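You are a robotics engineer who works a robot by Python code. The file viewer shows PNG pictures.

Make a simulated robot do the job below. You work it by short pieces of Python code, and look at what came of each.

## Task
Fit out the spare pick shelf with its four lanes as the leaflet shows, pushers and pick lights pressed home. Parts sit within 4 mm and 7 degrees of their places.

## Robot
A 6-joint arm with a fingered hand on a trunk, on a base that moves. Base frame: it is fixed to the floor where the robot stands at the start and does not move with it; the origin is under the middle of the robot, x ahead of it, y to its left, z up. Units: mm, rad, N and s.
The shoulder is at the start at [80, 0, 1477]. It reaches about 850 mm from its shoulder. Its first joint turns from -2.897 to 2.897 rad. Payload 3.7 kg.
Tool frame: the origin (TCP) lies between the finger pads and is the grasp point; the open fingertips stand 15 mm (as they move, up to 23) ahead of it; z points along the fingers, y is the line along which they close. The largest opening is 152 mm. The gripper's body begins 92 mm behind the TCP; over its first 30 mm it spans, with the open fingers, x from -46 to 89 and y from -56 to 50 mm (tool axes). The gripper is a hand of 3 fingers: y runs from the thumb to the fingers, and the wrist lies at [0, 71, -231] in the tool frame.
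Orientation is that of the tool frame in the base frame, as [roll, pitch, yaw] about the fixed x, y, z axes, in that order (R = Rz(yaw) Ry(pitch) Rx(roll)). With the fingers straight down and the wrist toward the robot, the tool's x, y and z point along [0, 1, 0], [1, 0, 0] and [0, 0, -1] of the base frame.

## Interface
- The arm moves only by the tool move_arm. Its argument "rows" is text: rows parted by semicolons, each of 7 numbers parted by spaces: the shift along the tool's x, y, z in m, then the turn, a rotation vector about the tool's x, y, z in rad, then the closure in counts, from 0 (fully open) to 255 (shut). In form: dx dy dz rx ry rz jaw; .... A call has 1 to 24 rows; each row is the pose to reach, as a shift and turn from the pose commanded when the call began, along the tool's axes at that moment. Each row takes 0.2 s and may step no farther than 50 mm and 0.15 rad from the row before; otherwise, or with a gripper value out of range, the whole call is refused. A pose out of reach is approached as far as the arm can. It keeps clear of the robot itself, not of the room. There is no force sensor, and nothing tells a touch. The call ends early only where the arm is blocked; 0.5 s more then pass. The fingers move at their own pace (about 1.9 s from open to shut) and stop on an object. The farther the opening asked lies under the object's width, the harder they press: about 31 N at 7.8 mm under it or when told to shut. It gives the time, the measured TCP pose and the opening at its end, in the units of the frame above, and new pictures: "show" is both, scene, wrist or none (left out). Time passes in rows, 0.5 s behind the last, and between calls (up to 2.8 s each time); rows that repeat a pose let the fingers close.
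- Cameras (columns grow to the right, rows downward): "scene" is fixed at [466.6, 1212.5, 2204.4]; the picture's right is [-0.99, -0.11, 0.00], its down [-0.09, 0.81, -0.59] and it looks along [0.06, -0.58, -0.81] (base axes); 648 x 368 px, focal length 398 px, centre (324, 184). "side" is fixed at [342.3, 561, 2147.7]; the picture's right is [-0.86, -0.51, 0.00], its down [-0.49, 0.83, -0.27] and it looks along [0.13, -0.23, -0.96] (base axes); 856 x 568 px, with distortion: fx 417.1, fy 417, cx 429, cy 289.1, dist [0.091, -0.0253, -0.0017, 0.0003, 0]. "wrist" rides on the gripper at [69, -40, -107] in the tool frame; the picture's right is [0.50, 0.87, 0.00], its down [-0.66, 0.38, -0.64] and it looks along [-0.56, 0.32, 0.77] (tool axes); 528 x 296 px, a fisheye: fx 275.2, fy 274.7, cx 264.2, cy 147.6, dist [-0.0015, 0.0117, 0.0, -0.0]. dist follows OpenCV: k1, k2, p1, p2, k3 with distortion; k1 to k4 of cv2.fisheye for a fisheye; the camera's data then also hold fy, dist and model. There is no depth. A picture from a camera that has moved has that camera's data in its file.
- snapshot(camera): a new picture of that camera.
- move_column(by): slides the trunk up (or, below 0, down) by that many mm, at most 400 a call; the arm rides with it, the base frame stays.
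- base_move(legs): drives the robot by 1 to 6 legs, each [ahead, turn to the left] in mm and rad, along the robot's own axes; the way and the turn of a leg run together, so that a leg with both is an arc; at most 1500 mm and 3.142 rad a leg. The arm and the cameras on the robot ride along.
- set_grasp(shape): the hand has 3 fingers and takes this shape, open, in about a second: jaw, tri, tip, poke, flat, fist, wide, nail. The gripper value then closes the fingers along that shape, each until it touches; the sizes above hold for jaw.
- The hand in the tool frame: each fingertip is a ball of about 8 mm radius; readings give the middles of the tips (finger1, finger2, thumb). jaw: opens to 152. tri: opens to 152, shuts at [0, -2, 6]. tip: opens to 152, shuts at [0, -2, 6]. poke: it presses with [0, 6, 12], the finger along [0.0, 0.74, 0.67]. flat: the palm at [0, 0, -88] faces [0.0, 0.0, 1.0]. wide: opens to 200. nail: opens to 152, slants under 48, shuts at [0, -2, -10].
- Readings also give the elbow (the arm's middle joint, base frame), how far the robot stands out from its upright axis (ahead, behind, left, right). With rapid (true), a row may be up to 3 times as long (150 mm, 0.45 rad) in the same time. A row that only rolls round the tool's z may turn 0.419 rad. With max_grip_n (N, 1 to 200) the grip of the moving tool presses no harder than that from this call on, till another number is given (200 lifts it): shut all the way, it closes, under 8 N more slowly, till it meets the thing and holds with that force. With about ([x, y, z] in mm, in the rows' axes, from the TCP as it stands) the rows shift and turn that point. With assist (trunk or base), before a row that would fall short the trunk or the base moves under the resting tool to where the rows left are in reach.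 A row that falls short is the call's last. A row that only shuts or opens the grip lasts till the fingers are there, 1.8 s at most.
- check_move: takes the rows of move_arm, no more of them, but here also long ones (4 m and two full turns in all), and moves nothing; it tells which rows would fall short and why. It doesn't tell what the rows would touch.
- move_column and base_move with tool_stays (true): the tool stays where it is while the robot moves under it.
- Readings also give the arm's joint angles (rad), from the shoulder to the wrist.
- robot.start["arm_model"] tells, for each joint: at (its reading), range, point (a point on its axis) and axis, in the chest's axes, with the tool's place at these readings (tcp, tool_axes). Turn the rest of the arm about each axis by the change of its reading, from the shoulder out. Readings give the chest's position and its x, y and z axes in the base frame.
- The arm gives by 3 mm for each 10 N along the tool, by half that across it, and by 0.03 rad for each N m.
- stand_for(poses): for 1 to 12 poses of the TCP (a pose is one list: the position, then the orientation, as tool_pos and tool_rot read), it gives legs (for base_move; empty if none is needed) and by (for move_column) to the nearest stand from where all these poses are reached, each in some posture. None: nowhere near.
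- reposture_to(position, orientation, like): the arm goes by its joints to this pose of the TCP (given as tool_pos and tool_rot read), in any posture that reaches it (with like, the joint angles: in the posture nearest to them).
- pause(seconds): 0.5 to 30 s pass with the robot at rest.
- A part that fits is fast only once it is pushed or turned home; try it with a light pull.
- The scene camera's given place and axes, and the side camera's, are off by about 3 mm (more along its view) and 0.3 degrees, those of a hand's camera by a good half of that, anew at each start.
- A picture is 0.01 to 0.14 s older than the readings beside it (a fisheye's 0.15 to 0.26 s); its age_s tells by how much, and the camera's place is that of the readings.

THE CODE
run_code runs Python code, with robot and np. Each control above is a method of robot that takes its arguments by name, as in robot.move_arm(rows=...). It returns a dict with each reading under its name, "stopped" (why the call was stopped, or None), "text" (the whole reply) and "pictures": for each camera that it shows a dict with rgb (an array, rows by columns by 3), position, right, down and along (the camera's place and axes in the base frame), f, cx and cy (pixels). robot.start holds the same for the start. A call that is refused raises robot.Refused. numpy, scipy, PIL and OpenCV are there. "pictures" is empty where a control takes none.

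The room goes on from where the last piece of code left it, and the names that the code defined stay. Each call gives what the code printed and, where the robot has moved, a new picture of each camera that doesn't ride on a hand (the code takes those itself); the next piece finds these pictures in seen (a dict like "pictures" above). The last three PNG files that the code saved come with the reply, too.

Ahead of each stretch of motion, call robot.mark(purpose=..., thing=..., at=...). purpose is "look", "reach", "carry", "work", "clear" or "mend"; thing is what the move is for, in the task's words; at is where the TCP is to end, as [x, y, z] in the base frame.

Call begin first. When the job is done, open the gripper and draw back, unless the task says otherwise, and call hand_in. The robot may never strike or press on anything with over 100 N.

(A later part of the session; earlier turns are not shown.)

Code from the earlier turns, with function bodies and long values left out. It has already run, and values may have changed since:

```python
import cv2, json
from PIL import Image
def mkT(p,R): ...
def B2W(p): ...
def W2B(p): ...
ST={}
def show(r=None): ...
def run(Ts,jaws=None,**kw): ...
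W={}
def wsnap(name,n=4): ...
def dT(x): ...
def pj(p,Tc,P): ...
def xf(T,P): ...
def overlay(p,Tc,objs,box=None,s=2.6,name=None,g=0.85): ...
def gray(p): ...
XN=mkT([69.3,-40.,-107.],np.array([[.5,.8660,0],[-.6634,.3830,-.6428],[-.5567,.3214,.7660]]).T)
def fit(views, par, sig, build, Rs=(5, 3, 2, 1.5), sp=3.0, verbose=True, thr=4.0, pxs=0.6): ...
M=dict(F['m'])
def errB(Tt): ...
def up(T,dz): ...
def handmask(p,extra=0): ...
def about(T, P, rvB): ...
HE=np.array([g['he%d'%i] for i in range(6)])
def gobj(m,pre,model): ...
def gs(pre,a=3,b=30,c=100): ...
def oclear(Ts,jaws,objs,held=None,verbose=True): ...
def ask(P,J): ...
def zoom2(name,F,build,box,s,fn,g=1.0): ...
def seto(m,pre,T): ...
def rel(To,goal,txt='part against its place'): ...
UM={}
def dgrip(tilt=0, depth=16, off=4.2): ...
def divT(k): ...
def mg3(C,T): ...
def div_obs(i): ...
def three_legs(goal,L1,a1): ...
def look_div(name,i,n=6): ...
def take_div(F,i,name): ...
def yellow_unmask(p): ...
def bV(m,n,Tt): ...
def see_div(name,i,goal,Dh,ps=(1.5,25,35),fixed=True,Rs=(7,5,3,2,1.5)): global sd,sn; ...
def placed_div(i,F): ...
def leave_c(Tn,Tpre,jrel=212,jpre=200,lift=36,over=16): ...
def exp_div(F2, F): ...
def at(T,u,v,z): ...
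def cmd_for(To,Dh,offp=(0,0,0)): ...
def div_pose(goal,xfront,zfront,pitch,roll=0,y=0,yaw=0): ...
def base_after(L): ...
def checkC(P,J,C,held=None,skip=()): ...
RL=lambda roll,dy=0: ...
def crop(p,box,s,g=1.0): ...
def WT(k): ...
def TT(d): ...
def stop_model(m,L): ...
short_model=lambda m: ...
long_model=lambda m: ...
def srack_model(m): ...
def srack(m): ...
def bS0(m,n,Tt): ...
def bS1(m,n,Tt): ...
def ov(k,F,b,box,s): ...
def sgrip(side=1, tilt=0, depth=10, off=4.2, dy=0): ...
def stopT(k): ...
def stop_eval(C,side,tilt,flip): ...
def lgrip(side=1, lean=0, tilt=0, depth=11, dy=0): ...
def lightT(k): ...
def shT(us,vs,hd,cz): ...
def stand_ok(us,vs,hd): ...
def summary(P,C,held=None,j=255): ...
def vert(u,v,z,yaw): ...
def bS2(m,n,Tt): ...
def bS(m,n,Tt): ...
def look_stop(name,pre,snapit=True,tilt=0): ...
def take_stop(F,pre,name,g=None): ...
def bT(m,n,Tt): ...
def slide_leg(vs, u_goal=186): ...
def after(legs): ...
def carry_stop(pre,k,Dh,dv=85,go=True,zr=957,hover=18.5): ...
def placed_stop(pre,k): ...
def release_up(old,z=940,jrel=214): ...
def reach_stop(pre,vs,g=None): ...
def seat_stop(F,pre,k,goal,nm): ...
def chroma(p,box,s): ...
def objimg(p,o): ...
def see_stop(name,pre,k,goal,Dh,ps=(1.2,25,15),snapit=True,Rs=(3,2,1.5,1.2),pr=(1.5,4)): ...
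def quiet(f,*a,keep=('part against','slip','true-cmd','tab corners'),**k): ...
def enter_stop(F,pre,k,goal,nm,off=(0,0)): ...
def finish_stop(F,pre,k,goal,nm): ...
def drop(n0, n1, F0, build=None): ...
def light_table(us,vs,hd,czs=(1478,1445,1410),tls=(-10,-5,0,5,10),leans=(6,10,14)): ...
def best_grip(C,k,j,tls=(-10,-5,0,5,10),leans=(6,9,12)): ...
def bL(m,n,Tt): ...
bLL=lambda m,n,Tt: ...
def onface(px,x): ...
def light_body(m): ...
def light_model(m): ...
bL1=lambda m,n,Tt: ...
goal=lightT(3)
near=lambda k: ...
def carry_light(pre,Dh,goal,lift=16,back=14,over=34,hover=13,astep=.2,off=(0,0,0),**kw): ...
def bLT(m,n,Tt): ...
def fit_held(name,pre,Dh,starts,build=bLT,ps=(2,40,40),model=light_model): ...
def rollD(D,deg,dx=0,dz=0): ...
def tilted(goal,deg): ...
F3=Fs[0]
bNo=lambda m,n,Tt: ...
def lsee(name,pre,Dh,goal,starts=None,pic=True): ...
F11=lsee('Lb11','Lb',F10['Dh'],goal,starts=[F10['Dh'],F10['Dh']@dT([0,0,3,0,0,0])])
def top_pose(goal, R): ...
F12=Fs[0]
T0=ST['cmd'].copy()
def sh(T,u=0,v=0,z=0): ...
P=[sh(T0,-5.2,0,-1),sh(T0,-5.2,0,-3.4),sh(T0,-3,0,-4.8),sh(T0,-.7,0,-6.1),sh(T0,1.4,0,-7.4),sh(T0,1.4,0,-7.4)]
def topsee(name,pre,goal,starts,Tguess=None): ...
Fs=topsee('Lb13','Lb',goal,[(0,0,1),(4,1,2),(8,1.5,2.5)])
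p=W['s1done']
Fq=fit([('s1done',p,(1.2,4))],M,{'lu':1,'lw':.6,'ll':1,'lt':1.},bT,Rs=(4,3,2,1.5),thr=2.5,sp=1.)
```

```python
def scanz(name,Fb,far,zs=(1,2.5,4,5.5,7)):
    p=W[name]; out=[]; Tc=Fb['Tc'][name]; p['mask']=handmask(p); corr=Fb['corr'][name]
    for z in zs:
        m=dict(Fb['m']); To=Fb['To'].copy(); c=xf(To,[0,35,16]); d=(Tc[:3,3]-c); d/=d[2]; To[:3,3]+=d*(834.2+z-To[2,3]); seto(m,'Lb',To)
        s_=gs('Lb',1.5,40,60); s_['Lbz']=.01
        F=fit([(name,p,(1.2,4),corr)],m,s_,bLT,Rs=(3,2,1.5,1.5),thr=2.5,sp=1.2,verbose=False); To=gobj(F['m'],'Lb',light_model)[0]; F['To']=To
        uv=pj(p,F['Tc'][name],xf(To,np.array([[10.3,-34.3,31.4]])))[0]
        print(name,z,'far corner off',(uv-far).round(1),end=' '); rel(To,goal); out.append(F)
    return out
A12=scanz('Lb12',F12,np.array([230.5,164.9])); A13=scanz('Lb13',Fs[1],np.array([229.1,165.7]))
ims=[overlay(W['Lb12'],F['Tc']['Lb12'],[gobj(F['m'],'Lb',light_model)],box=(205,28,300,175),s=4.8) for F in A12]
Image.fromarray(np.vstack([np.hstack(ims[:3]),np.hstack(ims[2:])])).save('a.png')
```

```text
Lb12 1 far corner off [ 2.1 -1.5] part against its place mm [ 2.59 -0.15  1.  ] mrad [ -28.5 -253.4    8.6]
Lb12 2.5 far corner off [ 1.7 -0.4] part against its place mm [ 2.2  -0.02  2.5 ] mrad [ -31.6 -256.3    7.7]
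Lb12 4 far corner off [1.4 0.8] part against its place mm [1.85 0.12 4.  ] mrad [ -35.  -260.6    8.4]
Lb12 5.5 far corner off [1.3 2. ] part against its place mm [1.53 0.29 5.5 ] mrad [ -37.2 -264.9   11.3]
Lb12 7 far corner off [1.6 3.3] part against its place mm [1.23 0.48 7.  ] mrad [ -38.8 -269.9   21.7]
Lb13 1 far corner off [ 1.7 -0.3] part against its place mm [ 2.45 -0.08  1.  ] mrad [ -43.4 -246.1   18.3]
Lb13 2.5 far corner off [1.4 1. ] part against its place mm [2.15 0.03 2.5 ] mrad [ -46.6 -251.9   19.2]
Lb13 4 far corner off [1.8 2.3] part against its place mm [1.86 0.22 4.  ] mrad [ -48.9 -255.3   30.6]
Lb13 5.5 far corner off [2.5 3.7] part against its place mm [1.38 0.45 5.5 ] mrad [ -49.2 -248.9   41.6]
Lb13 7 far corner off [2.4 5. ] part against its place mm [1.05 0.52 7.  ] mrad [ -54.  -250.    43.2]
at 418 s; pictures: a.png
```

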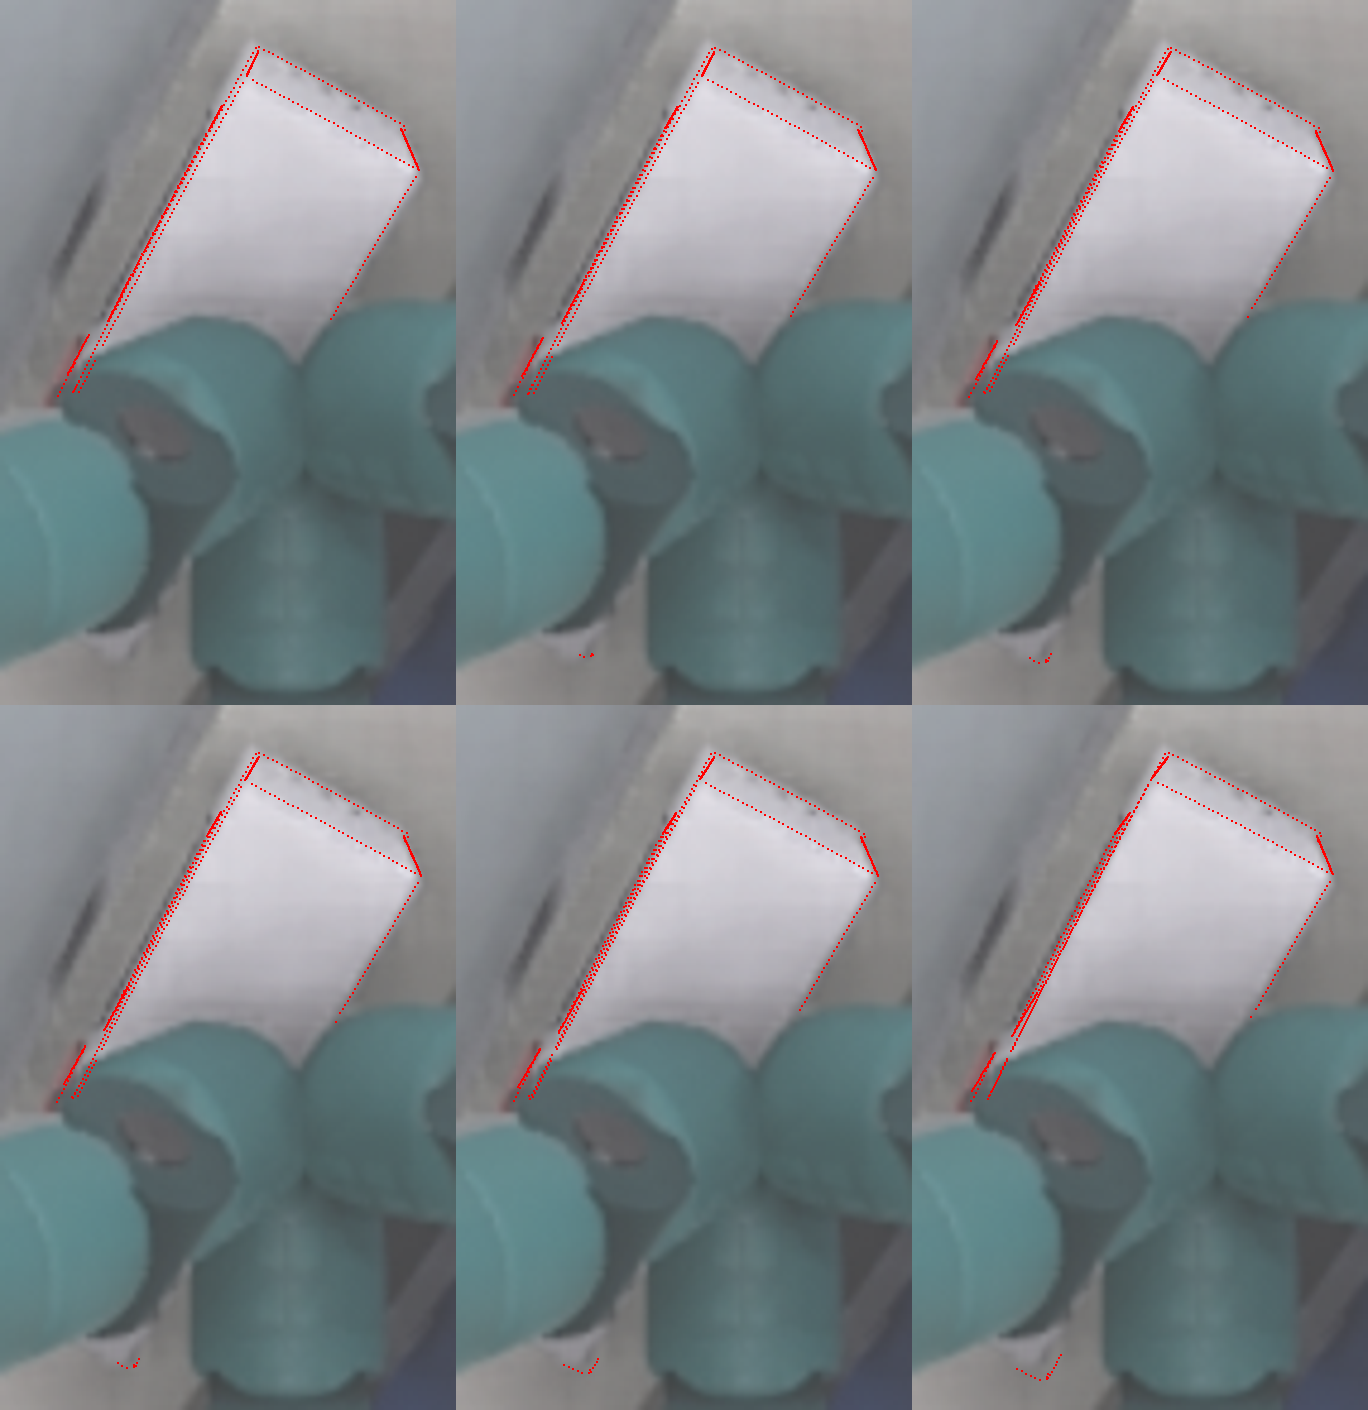

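```python
def scanz(name,Fb,far,zs=(1,2.5,4,5.5,7),rx=0):
    p=W[name]; out=[]; Tc=Fb['Tc'][name]; p['mask']=handmask(p); corr=Fb['corr'][name]
    for z in zs:
        m=dict(Fb['m']); To=Fb['To'].copy(); c=xf(To,[0,35,16]); d=(Tc[:3,3]-c); d/=d[2]; To[:3,3]+=d*(834.2+z-To[2,3]); seto(m,'Lb',To); m['Lbrx']=rx; m['Lby']=-5; m['Lbv']+=.3
        s_=gs('Lb',1.5,40,.1); s_['Lbz']=.01
        F=fit([(name,p,(1.2,4),corr)],m,s_,bLT,Rs=(3,2,1.5,1.5),thr=2.5,sp=1.2,verbose=False); To=gobj(F['m'],'Lb',light_model)[0]; F['To']=To
        uv=pj(p,F['Tc'][name],xf(To,np.array([[10.3,-34.3,31.4]])))[0]
        print(name,z,'far corner off',(uv-far).round(1),end=' '); rel(To,goal); out.append(F)
    return out
A12=scanz('Lb12',F12,np.array([230.5,164.9]),zs=(2,3,4,5)); A13=scanz('Lb13',Fs[1],np.array([229.1,165.7]),zs=(2,3,4,5))
ims=[overlay(W[n],F['Tc'][n],[gobj(F['m'],'Lb',light_model)],box=(205,28,300,175),s=4.8) for n,A in(('Lb12',A12),('Lb13',A13)) for F in A[:3]]
Image.fromarray(np.vstack([np.hstack(ims[:3]),np.hstack(ims[3:])])).save('a.png')
# where is that corner in pictures with a known pose?
ims=[]
for n,F in(('Lb11',F11),('Lb3',F3)):
    uv=pj(W[n],F['Tc'][n],xf(F['To'],np.array([[10.3,-34.3,31.4]])))[0]; im=crop(W[n],(uv[0]-20,uv[1]-20,uv[0]+20,uv[1]+20),12); c=((uv-np.floor(uv-20)+.5)*12).astype(int); cv2.circle(im,tuple(int(x) for x in c),3,(255,0,0),-1); ims.append(im)
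Image.fromarray(np.hstack(ims)).save('b.png')
```

```text
Lb12 2 far corner off [ 1.4 -0.8] part against its place mm [2.35 0.2  2.  ] mrad [   1.5 -257.6   11.9]
Lb12 3 far corner off [ 1.2 -0.1] part against its place mm [2.09 0.3  3.  ] mrad [   1.5 -260.4   11.8]
Lb12 4 far corner off [1.  0.7] part against its place mm [1.85 0.41 4.  ] mrad [   1.7 -262.    13.1]
Lb12 5 far corner off [0.8 1.5] part against its place mm [1.57 0.5  5.  ] mrad [   1.7 -262.7   12.8]
Lb13 2 far corner off [0.5 0.5] part against its place mm [2.29 0.3  2.  ] mrad [   2.6 -255.5   20. ]
Lb13 3 far corner off [0.7 1.4] part against its place mm [2.09 0.41 3.  ] mrad [   3.1 -255.2   24.2]
Lb13 4 far corner off [0.8 2.3] part against its place mm [1.82 0.52 4.  ] mrad [   3.3 -252.1   26.2]
Lb13 5 far corner off [1.2 3.2] part against its place mm [1.53 0.65 5.  ] mrad [   3.7 -244.    30. ]
at 418 s; pictures: a.png, b.png
```

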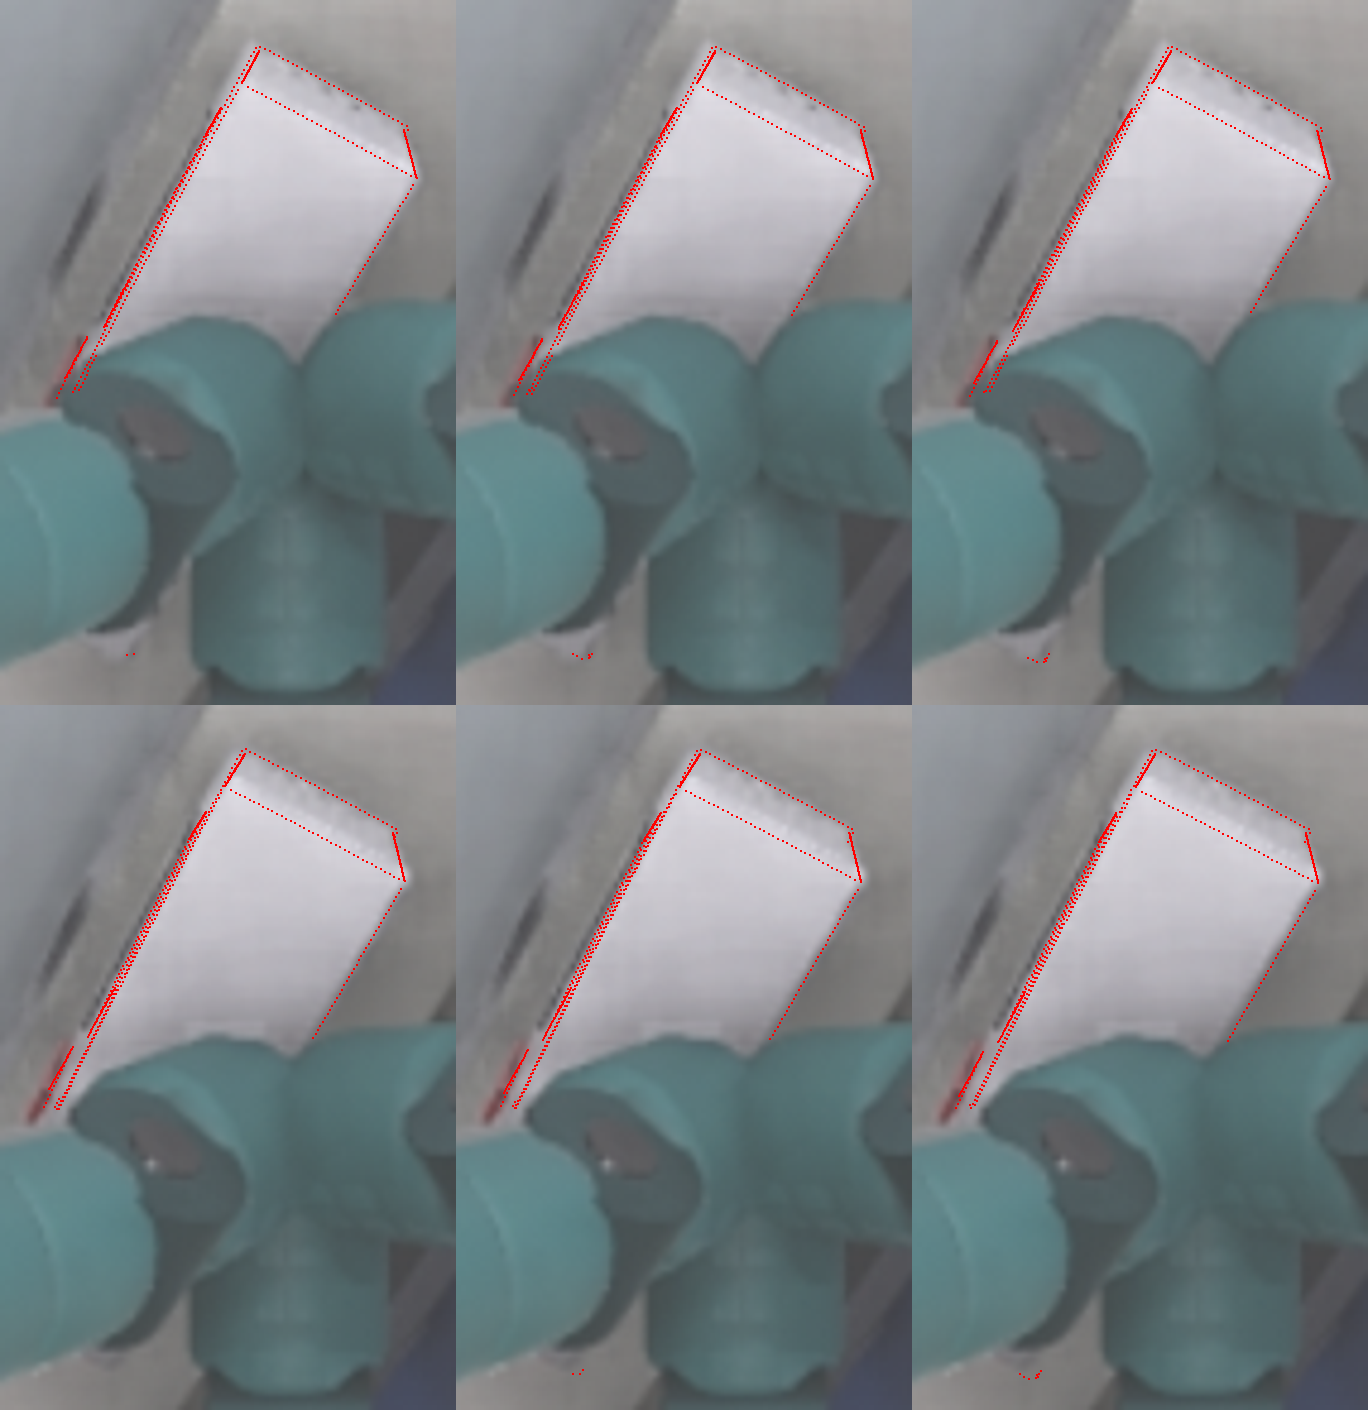

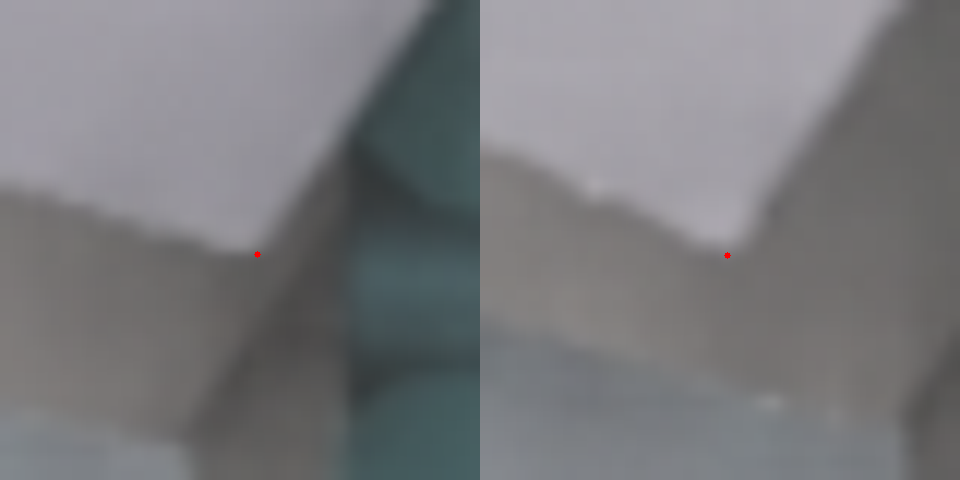

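```python
T1=ST['cmd'].copy(); run([sh(T1,-.3,0,-2.5),sh(T1,-.8,0,-5),sh(T1,-.8,0,-5)],255); show()
Fs=topsee('Lb14','Lb',goal,[(0,0,0),(6,1,1.3),(14,2,2.5)])
```

```text
t 418.3 at [393.8 133.3 884.7] meas-cmd [ 2.7 -1.2  7.2] [10. -7.  1.] open 0.2 chest 1478.5
t 418.3 stopped None tcpB [393.8 133.3 884.7] rot [3.006, -0.153, 1.392] open 0.2 q [-1.606, -0.159, 0.0, 1.803, 0.539, -1.894, 0.916]
  tips [[6.6, 3.1, 4.5], [-6.2, 3.5, 6.3], [0.0, -5.3, 5.5]] base [217.5 -34. ] -42.5 chest z 1478.5
Lbu=390.67(0.33) Lbv=131.97(0.23) Lbz=837.11(1.16) Lby=30.17(4.87) Lbry=-63.41(10.71) Lbrx=42.78(11.75)
   Lb14 n 3903 med 0.28 corr [0.4 0.2 0.8 0.  1.5 0.2]
Lbu=392.86(0.24) Lbv=131.64(0.19) Lbz=835.07(0.82) Lby=26.46(3.96) Lbry=-236.39(6.42) Lbrx=-43.57(7.35)
   Lb14 n 4031 med 0.28 corr [0.4 0.2 0.8 0.2 1.8 0.2]
Lbu=393.09(0.23) Lbv=131.70(0.19) Lbz=835.06(0.83) Lby=13.23(4.22) Lbry=-251.98(5.78) Lbrx=-39.86(7.23)
   Lb14 n 4033 med 0.28 corr [0.4 0.2 0.8 0.1 1.7 0.2]
part against its place mm [0.78 0.23 2.91] mrad [ 43.8 -62.7  33.7]
part against its place mm [ 2.97 -0.09  0.87] mrad [ -40.  -237.    23.4]
part against its place mm [ 3.2  -0.03  0.86] mrad [ -37.7 -252.2   10.3]
true-cmd (array([ 3.65, -0.04,  7.31]), array([11. , -6. ,  0.5])) tips [[8.5, 9.9, 47.6], [9.2, -2.5, 44.0], [0.3, 3.6, 44.5]]
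at 418 s; pictures: scene, side, a.png
```

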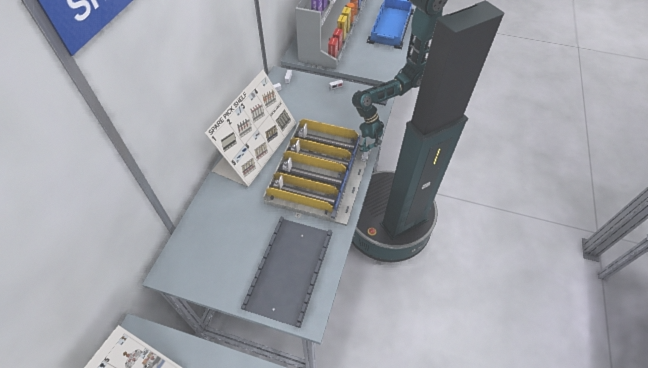

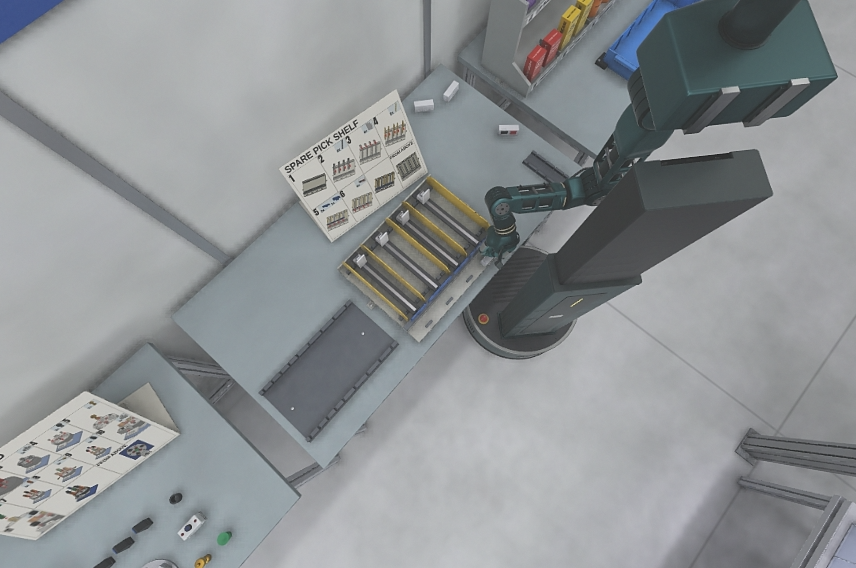

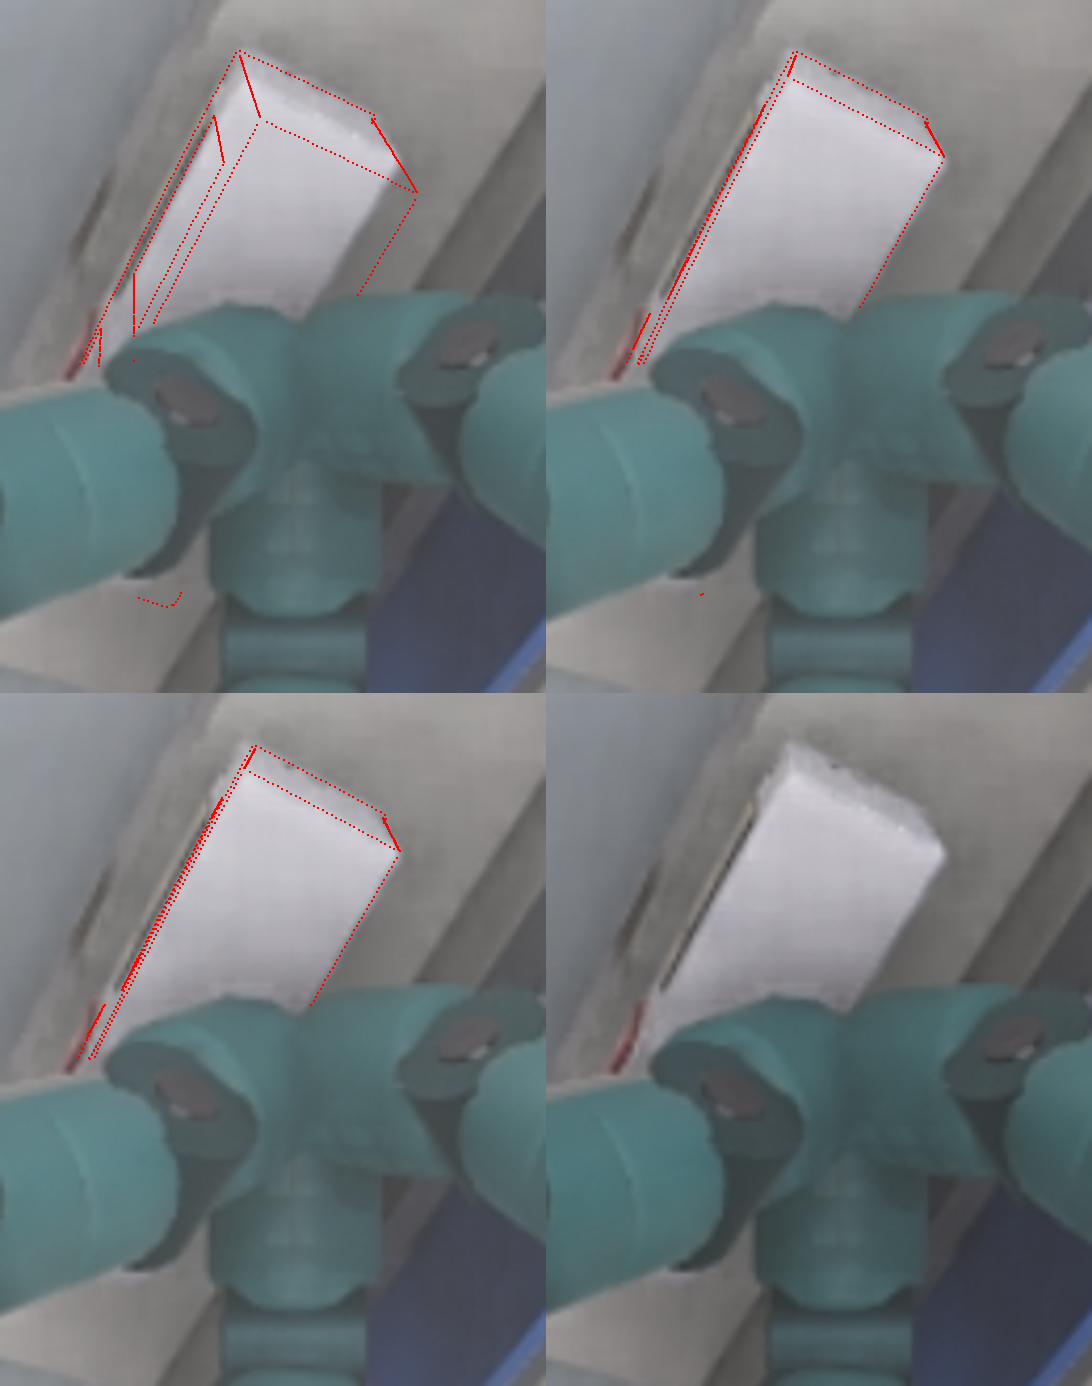

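```python
F14=Fs[2]
def flowpts(n0,n1,pts,win=9):
    g=lambda p:np.clip(gray(p),0,255).astype(np.uint8); U0=np.array(pts,np.float32)
    U1,st,er=cv2.calcOpticalFlowPyrLK(g(W[n0]),g(W[n1]),U0,None,winSize=(win,win),maxLevel=1); return (U1-U0).round(2)
for a,b,F in(('Lb12','Lb13',A12[1]),('Lb13','Lb14',A13[0])):
    X=xf(F['To'],np.array([[-11,35,0],[11,35,0],[10.5,34.5,31.5],[-12.5,-6.5,27]])); uv=pj(W[a],F['Tc'][a],X)
    D=drop(a,b,F,bLT); print('seen',flowpts(a,b,uv).tolist()); print('if still',(pj(W[b],D@XN@dT(HE),X)-uv).round(2).tolist())
print(ST['r']['text'] if 'text' in ST['r'] else '')
```

```text
Lb12 Lb13 n 2190 tool moved [ 1.95  0.13 -2.45] commanded [ 1.4  0.  -7.4] rot [0.6 4.1 0.3] med 0.16
seen [[-2.75, 0.699999988079071], [-2.059999942779541, 0.5099999904632568], [-2.4100000858306885, -0.800000011920929], [7.179999828338623, 0.3700000047683716]]
if still [[-2.4, -0.05], [-1.84, 0.15], [-2.11, 0.17], [-3.17, 1.17]]
Lb13 Lb14 n 2288 tool moved [ 0.8  -0.03 -0.78] commanded [-0.8 -0.  -5. ] rot [-3.3  2.7  0.3] med 0.14
seen [[-0.8899999856948853, -0.3499999940395355], [-1.8700000047683716, -0.4099999964237213], [-0.23999999463558197, 0.05999999865889549], [0.07999999821186066, -0.3700000047683716]]
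if still [[-1.34, -0.28], [-1.11, -0.27], [-1.08, -0.28], [-1.44, 0.25]]
t: 418.3
tool_pos: [411.9, 56.4, 884.7]
tool_rot: [3.006, -0.153, 1.392]
opening: 0.2
shape: jaw
fingertips: [[6.6, 3.1, 4.5], [-6.2, 3.5, 6.3], [0.0, -5.3, 5.5]]
joint angles: [-1.606, -0.159, 0.0, 1.803, 0.539, -1.894, 0.916]
elbow: [239.3, -148.0, 1136.2]
joints allow a turn about the tool's z of: [1.745, -0.349]
trunk travel left (down, up): [-839.0, 1.0]
robot x, y, heading: [207.2, -74.5, -0.932]
stands out: [268.0, 268.0, 304.0, 304.0]
chest position: [205.8, -75.9, 1478.5]
chest axes: [[0.5949, -0.8038, -0.0005], [0.8038, 0.5949, 0.0012], [-0.0006, -0.0011, 1.0]]
at 418 s; pictures: none, as the robot has not moved
```

```python
T2=ST['cmd'].copy(); run([sh(T2,1,0,5.5),sh(T2,3,0,5),sh(T2,5,0,4.2),sh(T2,6.5,0,3.5),sh(T2,6.5,0,3.5)],255); show()
Fs=topsee('Lb15','Lb',goal,[(0,0,0),(3,0,4),(8,1,2.5)])
```

```text
t 419.4 at [400.2 133.6 882.8] meas-cmd [ 2.6 -0.9  1.8] [ 6. -2. -0.] open 0.2 chest 1477.3
t 419.4 stopped None tcpB [400.2 133.6 882.8] rot [3.011, -0.149, 1.39] open 0.2 q [-1.587, -0.147, 0.0, 1.785, 0.534, -1.902, 0.899]
  tips [[6.6, 3.1, 4.5], [-6.2, 3.5, 6.3], [0.0, -5.3, 5.5]] base [217.5 -34. ] -42.5 chest z 1477.3
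Lbu=390.17(0.19) Lbv=131.98(0.18) Lbz=834.97(0.60) Lby=-0.75(4.36) Lbry=-37.81(6.90) Lbrx=-29.63(7.06)
   Lb15 n 4083 med 0.28 corr [ 0.8 -1.3  0.2 -0.7  2.6 -0.5]
Lbu=390.08(0.19) Lbv=132.08(0.17) Lbz=836.10(0.61) Lby=0.85(4.33) Lbry=-45.92(7.05) Lbrx=-36.21(6.65)
   Lb15 n 4093 med 0.28 corr [ 0.8 -1.3  0.2 -0.6  2.5 -0.5]
Lbu=390.31(0.19) Lbv=132.08(0.17) Lbz=835.82(0.61) Lby=-1.79(4.22) Lbry=-57.28(7.22) Lbrx=-34.07(6.66)
   Lb15 n 4099 med 0.28 corr [ 0.8 -1.3  0.2 -0.7  2.5 -0.5]
part against its place mm [0.28 0.24 0.77] mrad [-29.6 -37.8   0.9]
part against its place mm [0.19 0.34 1.89] mrad [-36.1 -46.    2.2]
part against its place mm [0.42 0.34 1.62] mrad [-34.1 -57.3  -0.6]
true-cmd (array([ 1.97, -0.27,  1.8 ]), array([ 7.9, -3.6,  1.1])) tips [[13.3, 9.6, 45.6], [14.0, -2.8, 42.0], [5.1, 3.3, 42.5]]
at 419 s; pictures: scene, side, a.png
```

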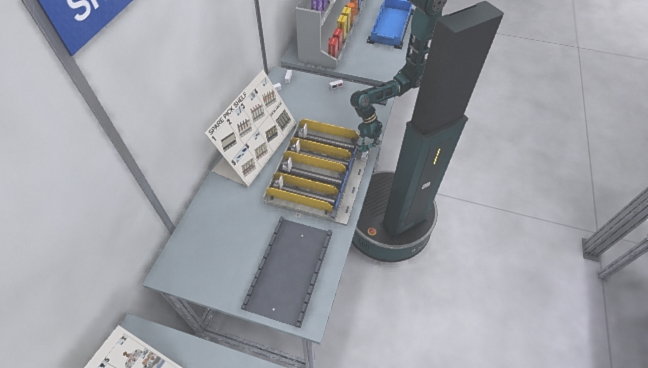

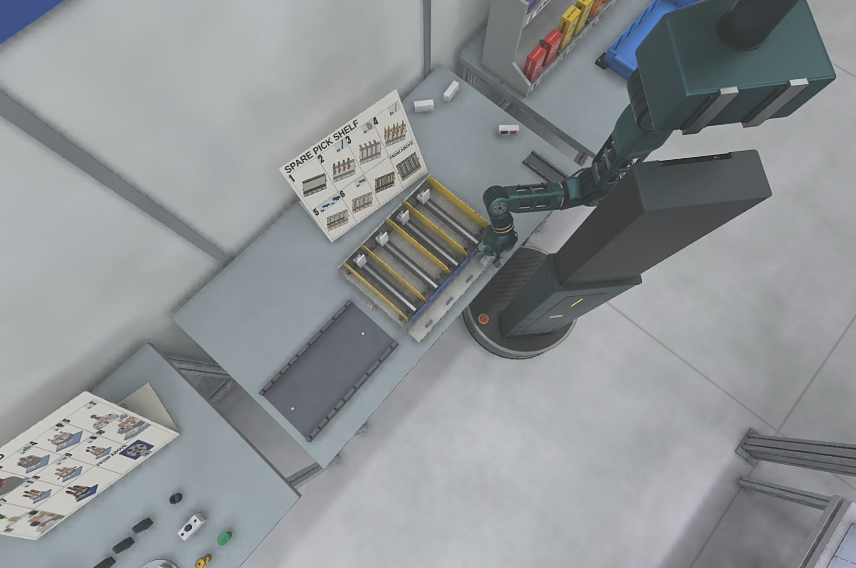

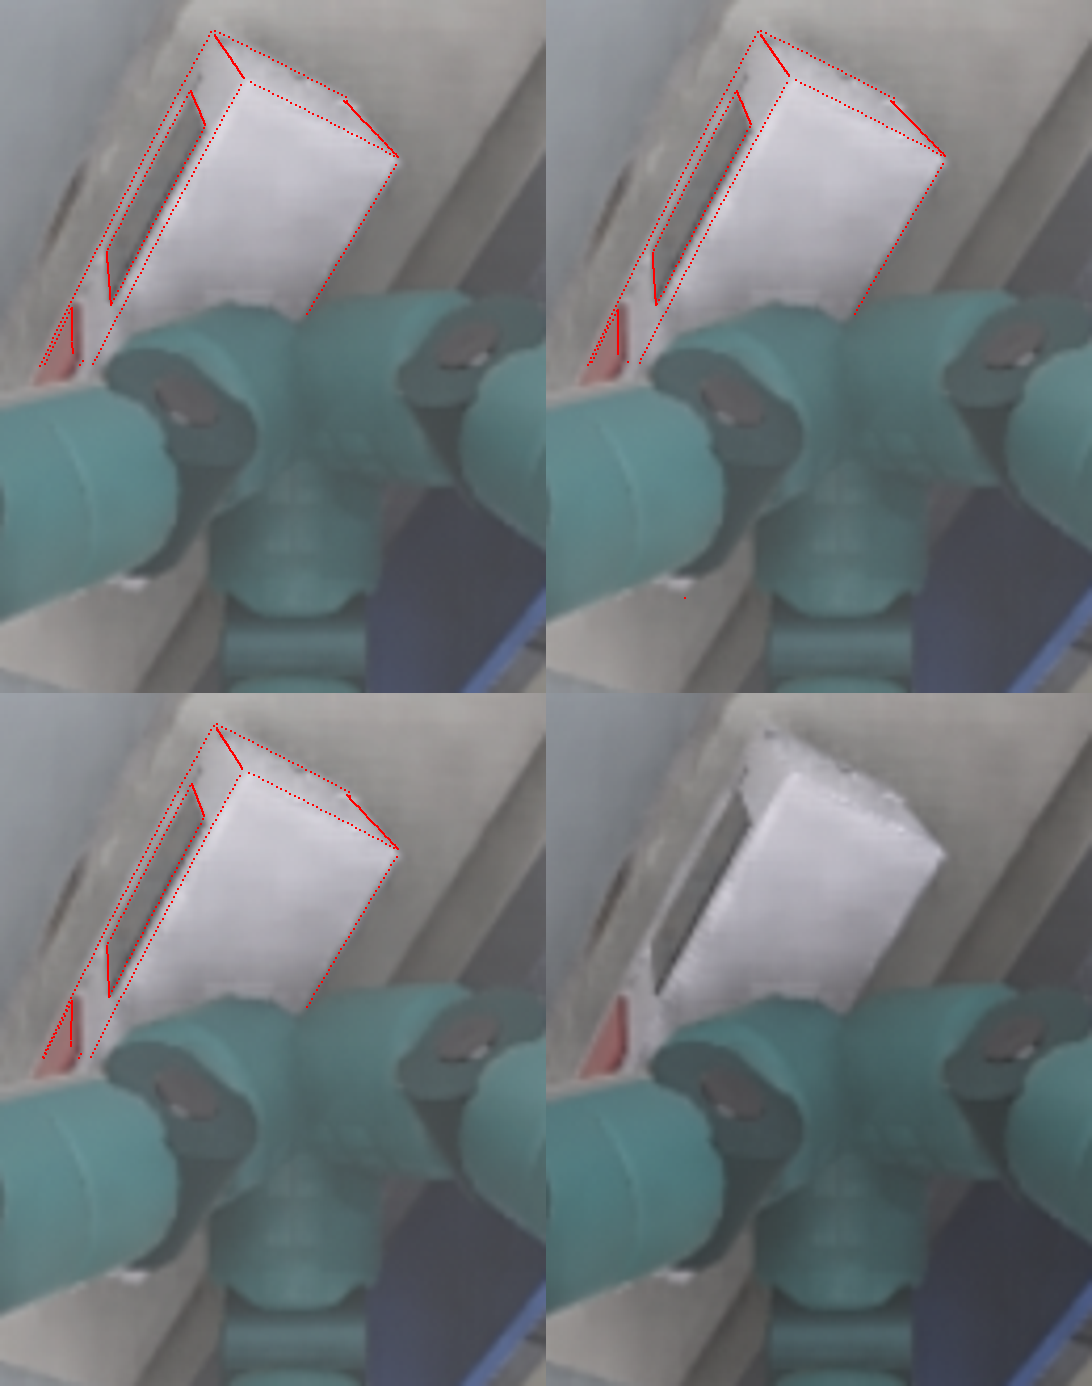

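```python
T3=ST['cmd'].copy(); robot.mark(purpose='work',thing='pick light',at=sh(T3,0,0,-1)[:3,3].round().tolist())
run([sh(T3,.2,0,-3.5),sh(T3,.3,0,-7),sh(T3,.3,0,-7)],255); show()
Fs=topsee('Lb16','Lb',goal,[(0,0,0),(2,0,1)])
```

```text
t 420.2 at [399.9 132.7 882. ] meas-cmd [ 2.  -1.7  8. ] [ 7. -4.  1.] open 0.2 chest 1478.2
t 420.2 stopped None tcpB [399.9 132.7 882. ] rot [3.009, -0.15, 1.391] open 0.2 q [-1.588, -0.145, 0.0, 1.777, 0.532, -1.895, 0.894]
  tips [[6.6, 3.1, 4.5], [-6.2, 3.5, 6.3], [0.1, -4.8, 4.4]] base [217.5 -34. ] -42.5 chest z 1478.2
Lbu=390.13(0.20) Lbv=131.99(0.18) Lbz=834.26(0.61) Lby=0.14(3.93) Lbry=-2.15(7.20) Lbrx=-18.65(7.77)
   Lb16 n 4120 med 0.28 corr [ 0.1  0.2  1.2 -1.2  3.   0.6]
Lbu=390.14(0.20) Lbv=132.03(0.18) Lbz=834.64(0.60) Lby=0.21(3.87) Lbry=-7.47(7.18) Lbrx=-20.78(7.65)
   Lb16 n 4120 med 0.28 corr [ 0.1  0.2  1.2 -1.2  3.   0.6]
part against its place mm [0.24 0.25 0.06] mrad [-18.7  -2.2   2.3]
part against its place mm [0.25 0.29 0.44] mrad [-20.8  -7.5   2.3]
true-cmd (array([ 2.69, -0.53,  7.18]), array([10. , -5.4,  1.4])) tips [[14.3, 9.4, 44.0], [15.1, -3.0, 40.3], [6.5, 3.0, 42.1]]
at 420 s; pictures: scene, side, a.png
```

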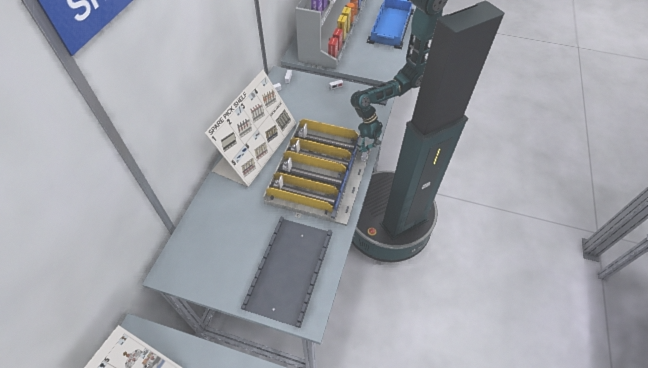

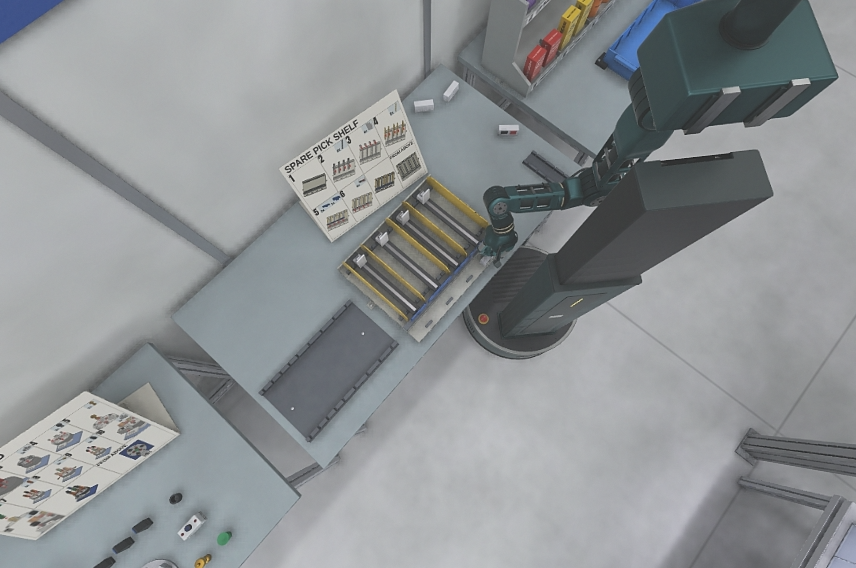

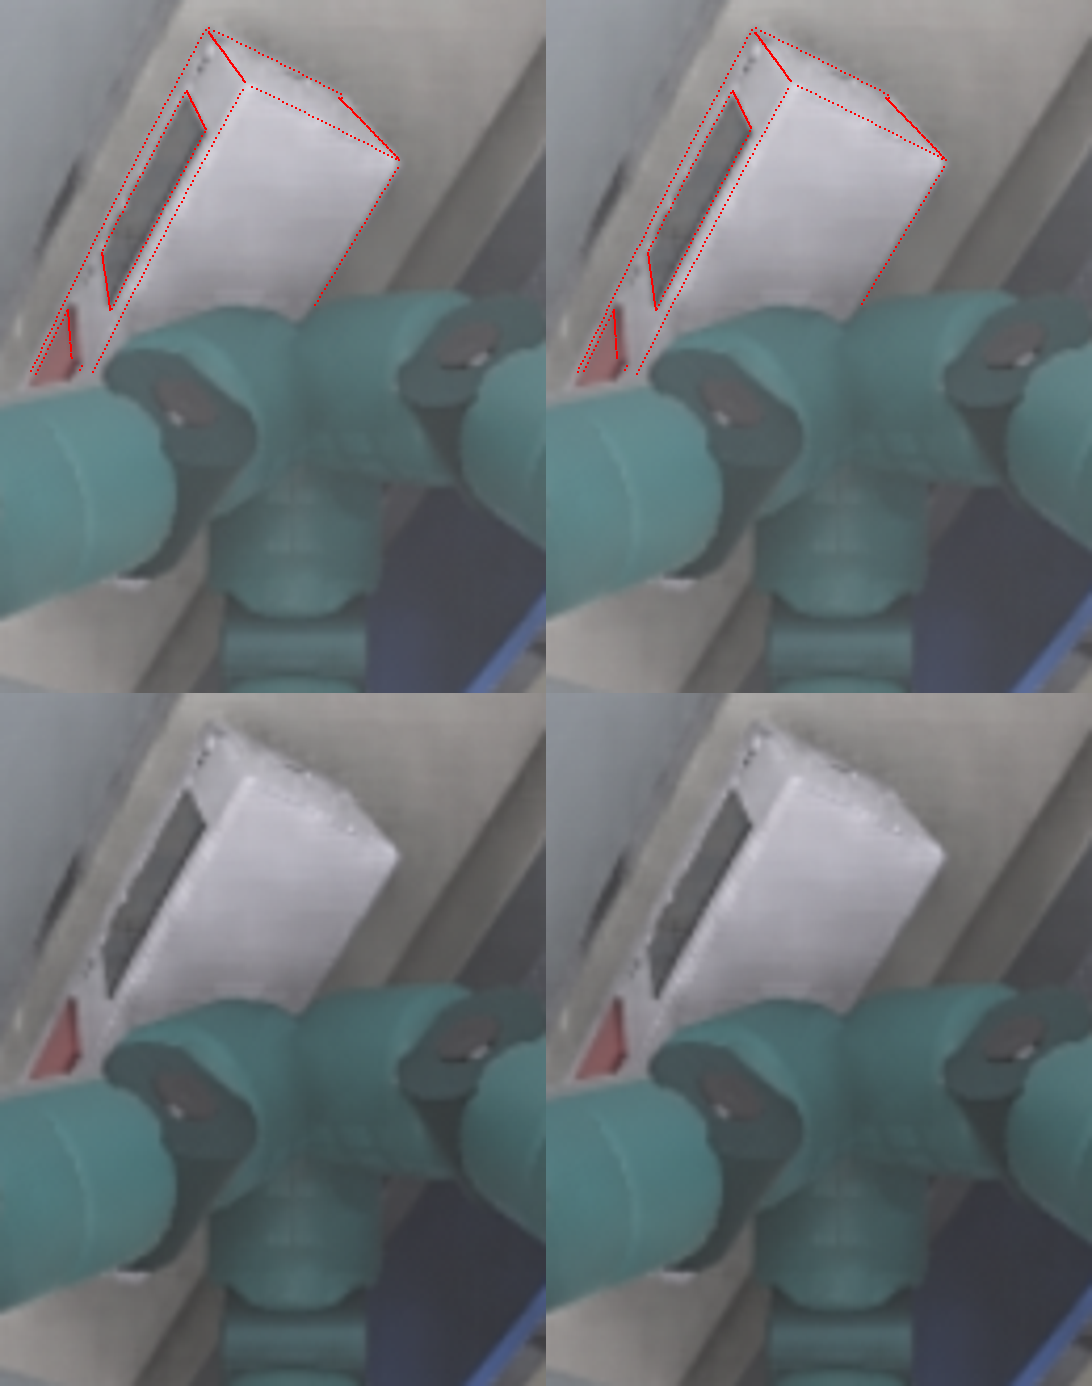

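```python
seto(M,'Lb',goal)
off=B2W([1.3,-.4,-1.2]); Rtrue=F11['Tn'][:3,:3]@np.eye(3)
G=goal@lgrip(1,9,8,11,1); G=about(G,xf(G,[0,0,6]),[0,0,-22]); Gc=mkT(G[:3,3]-off,G[:3,:3])
T4=ST['cmd'].copy(); Ta=sh(T4,-.5,0,12.5); Tb=mkT(np.r_[Gc[:2,3],Ta[2,3]],Gc[:3,:3])
P=[sh(T4,0,0,7),Ta,Tb,Tb,up(Gc,11),up(Gc,2),Gc,Gc]; J=[255,255,180,180,180,180,180,210]
for T_,j in zip(P,J): print(W2B(T_[:3,3]).round(1),'m %.2f'%mg3(ST['C'],T_),oclear([mkT(T_[:3,3]+off,T_[:3,:3])],j,near(3)+[(goal,*light_body(M))],verbose=False)[0,[1,-1]].round(1))
t=ask(P,J); assert 'every row is in reach' in t
robot.mark(purpose='work',thing='pick light',at=Gc[:3,3].round().tolist())
run(P,J,max_grip_n=5); show()
F17=lsee('Lb17','Lb',np.linalg.inv(G)@goal,goal)
run([up(Gc,2),up(Gc,4),up(Gc,4)],210); show()
F18=lsee('Lb18','Lb',F17['Dh'],goal,starts=[F17['Dh']@dT([0,0,-1.5,0,0,0]),F17['Dh']]); drop('Lb17','Lb18',F17,bLT)
```

```text
[397.9 134.4 881. ] m 0.11 [10.1 -1.3]
[397.4 134.4 886.5] m 0.10 [12.9  4.2]
[393.9 132.3 886.5] m 0.13 [7.5 7.8]
[393.9 132.3 886.5] m 0.13 [7.5 7.8]
[393.9 132.3 873.3] m 0.17 [5.3 2.6]
[393.9 132.3 864.3] m 0.20 [4.3 2.6]
[393.9 132.3 862.3] m 0.21 [4.3 2.6]
[393.9 132.3 862.3] m 0.21 [ 5.4 -3.6]
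every row is in reach
fingertips at the last pose, as now bent (base frame): [[418.0, 60.0, 858.0], [416.0, 48.0, 855.0], [409.0, 56.0, 856.0]]
t 422.8 at [396.4 131.  860.1] meas-cmd [ 2.4 -1.3 -2.2] [ 6.  3. -3.] open 30.9 chest 1477.4
t 422.8 stopped None tcpB [396.4 131.  860.1] rot [2.986, -0.144, 1.375] open 30.9 q [-1.62, -0.168, 0.0, 1.724, 0.51, -1.796, 0.895]
  tips [[18.7, 10.6, 6.7], [-19.0, 11.1, 5.6], [-0.7, -24.2, 6.2]] base [217.5 -34. ] -42.5 chest z 1477.4
Lbu=390.08(0.20) Lbv=132.26(0.17) Lbz=833.78(0.25) Lby=-4.48(2.90) Lbry=-9.17(5.73) Lbrx=-3.41(5.80)
   Lb17 n 3945 med 0.27 corr [ 0.3 -0.7 -0.1 -2.8  3.2 -0.9]
part against its place mm [ 0.19  0.52 -0.42] mrad [-3.4 -9.2 -2.3]
   slip mm [0.09 0.21 0.23] mrad [-11.6  -9.3  -0.7]
true-cmd (array([ 1.41, -0.31, -1.85]), array([ 8.2,  0.1, -1.5]))
t 423.6 at [394.3 131.4 864. ] meas-cmd [ 0.3 -0.9 -2.3] [ 6.  3. -3.] open 30.1 chest 1477.4
t 423.6 stopped None tcpB [394.3 131.4 864. ] rot [2.986, -0.144, 1.375] open 30.1 q [-1.623, -0.169, 0.0, 1.738, 0.511, -1.805, 0.904]
  tips [[17.7, 10.8, 4.7], [-17.7, 11.2, 6.4], [-0.1, -25.3, 6.1]] base [217.5 -34. ] -42.5 chest z 1477.4
Lbu=390.10(0.19) Lbv=132.21(0.18) Lbz=834.05(0.26) Lby=-7.99(3.01) Lbry=-41.69(5.52) Lbrx=-8.05(6.20)
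   Lb18 n 3960 med 0.28 corr [-0.4 -0.2  1.6 -1.1  2.4 -0.5]
Lbu=390.15(0.20) Lbv=131.94(0.19) Lbz=833.79(0.29) Lby=2.24(3.64) Lbry=5.77(5.95) Lbrx=-21.80(5.71)
   Lb18 n 3862 med 0.28 corr [-0.4 -0.2  1.6 -1.   2.4 -0.4]
part against its place mm [ 0.21  0.47 -0.15] mrad [ -8.2 -41.7  -6. ]
   slip mm [ 0.32 -0.16 -1.4 ] mrad [ -4.  -33.7  -3.7]
part against its place mm [ 0.26  0.21 -0.41] mrad [-21.8   5.7   4.5]
   slip mm [ 0.39 -0.42 -1.67] mrad [-17.6  13.6   6.9]
true-cmd (array([ 1.12, -0.18, -4.19]), array([ 7.5,  1.4, -1.6]))
Lb17 Lb18 n 2212 tool moved [-0.2   0.09  1.64] commanded [0. 0. 4.] rot [ 0.6 -0.8 -0.5] med 0.13
at 424 s; pictures: scene, side, a.png
```

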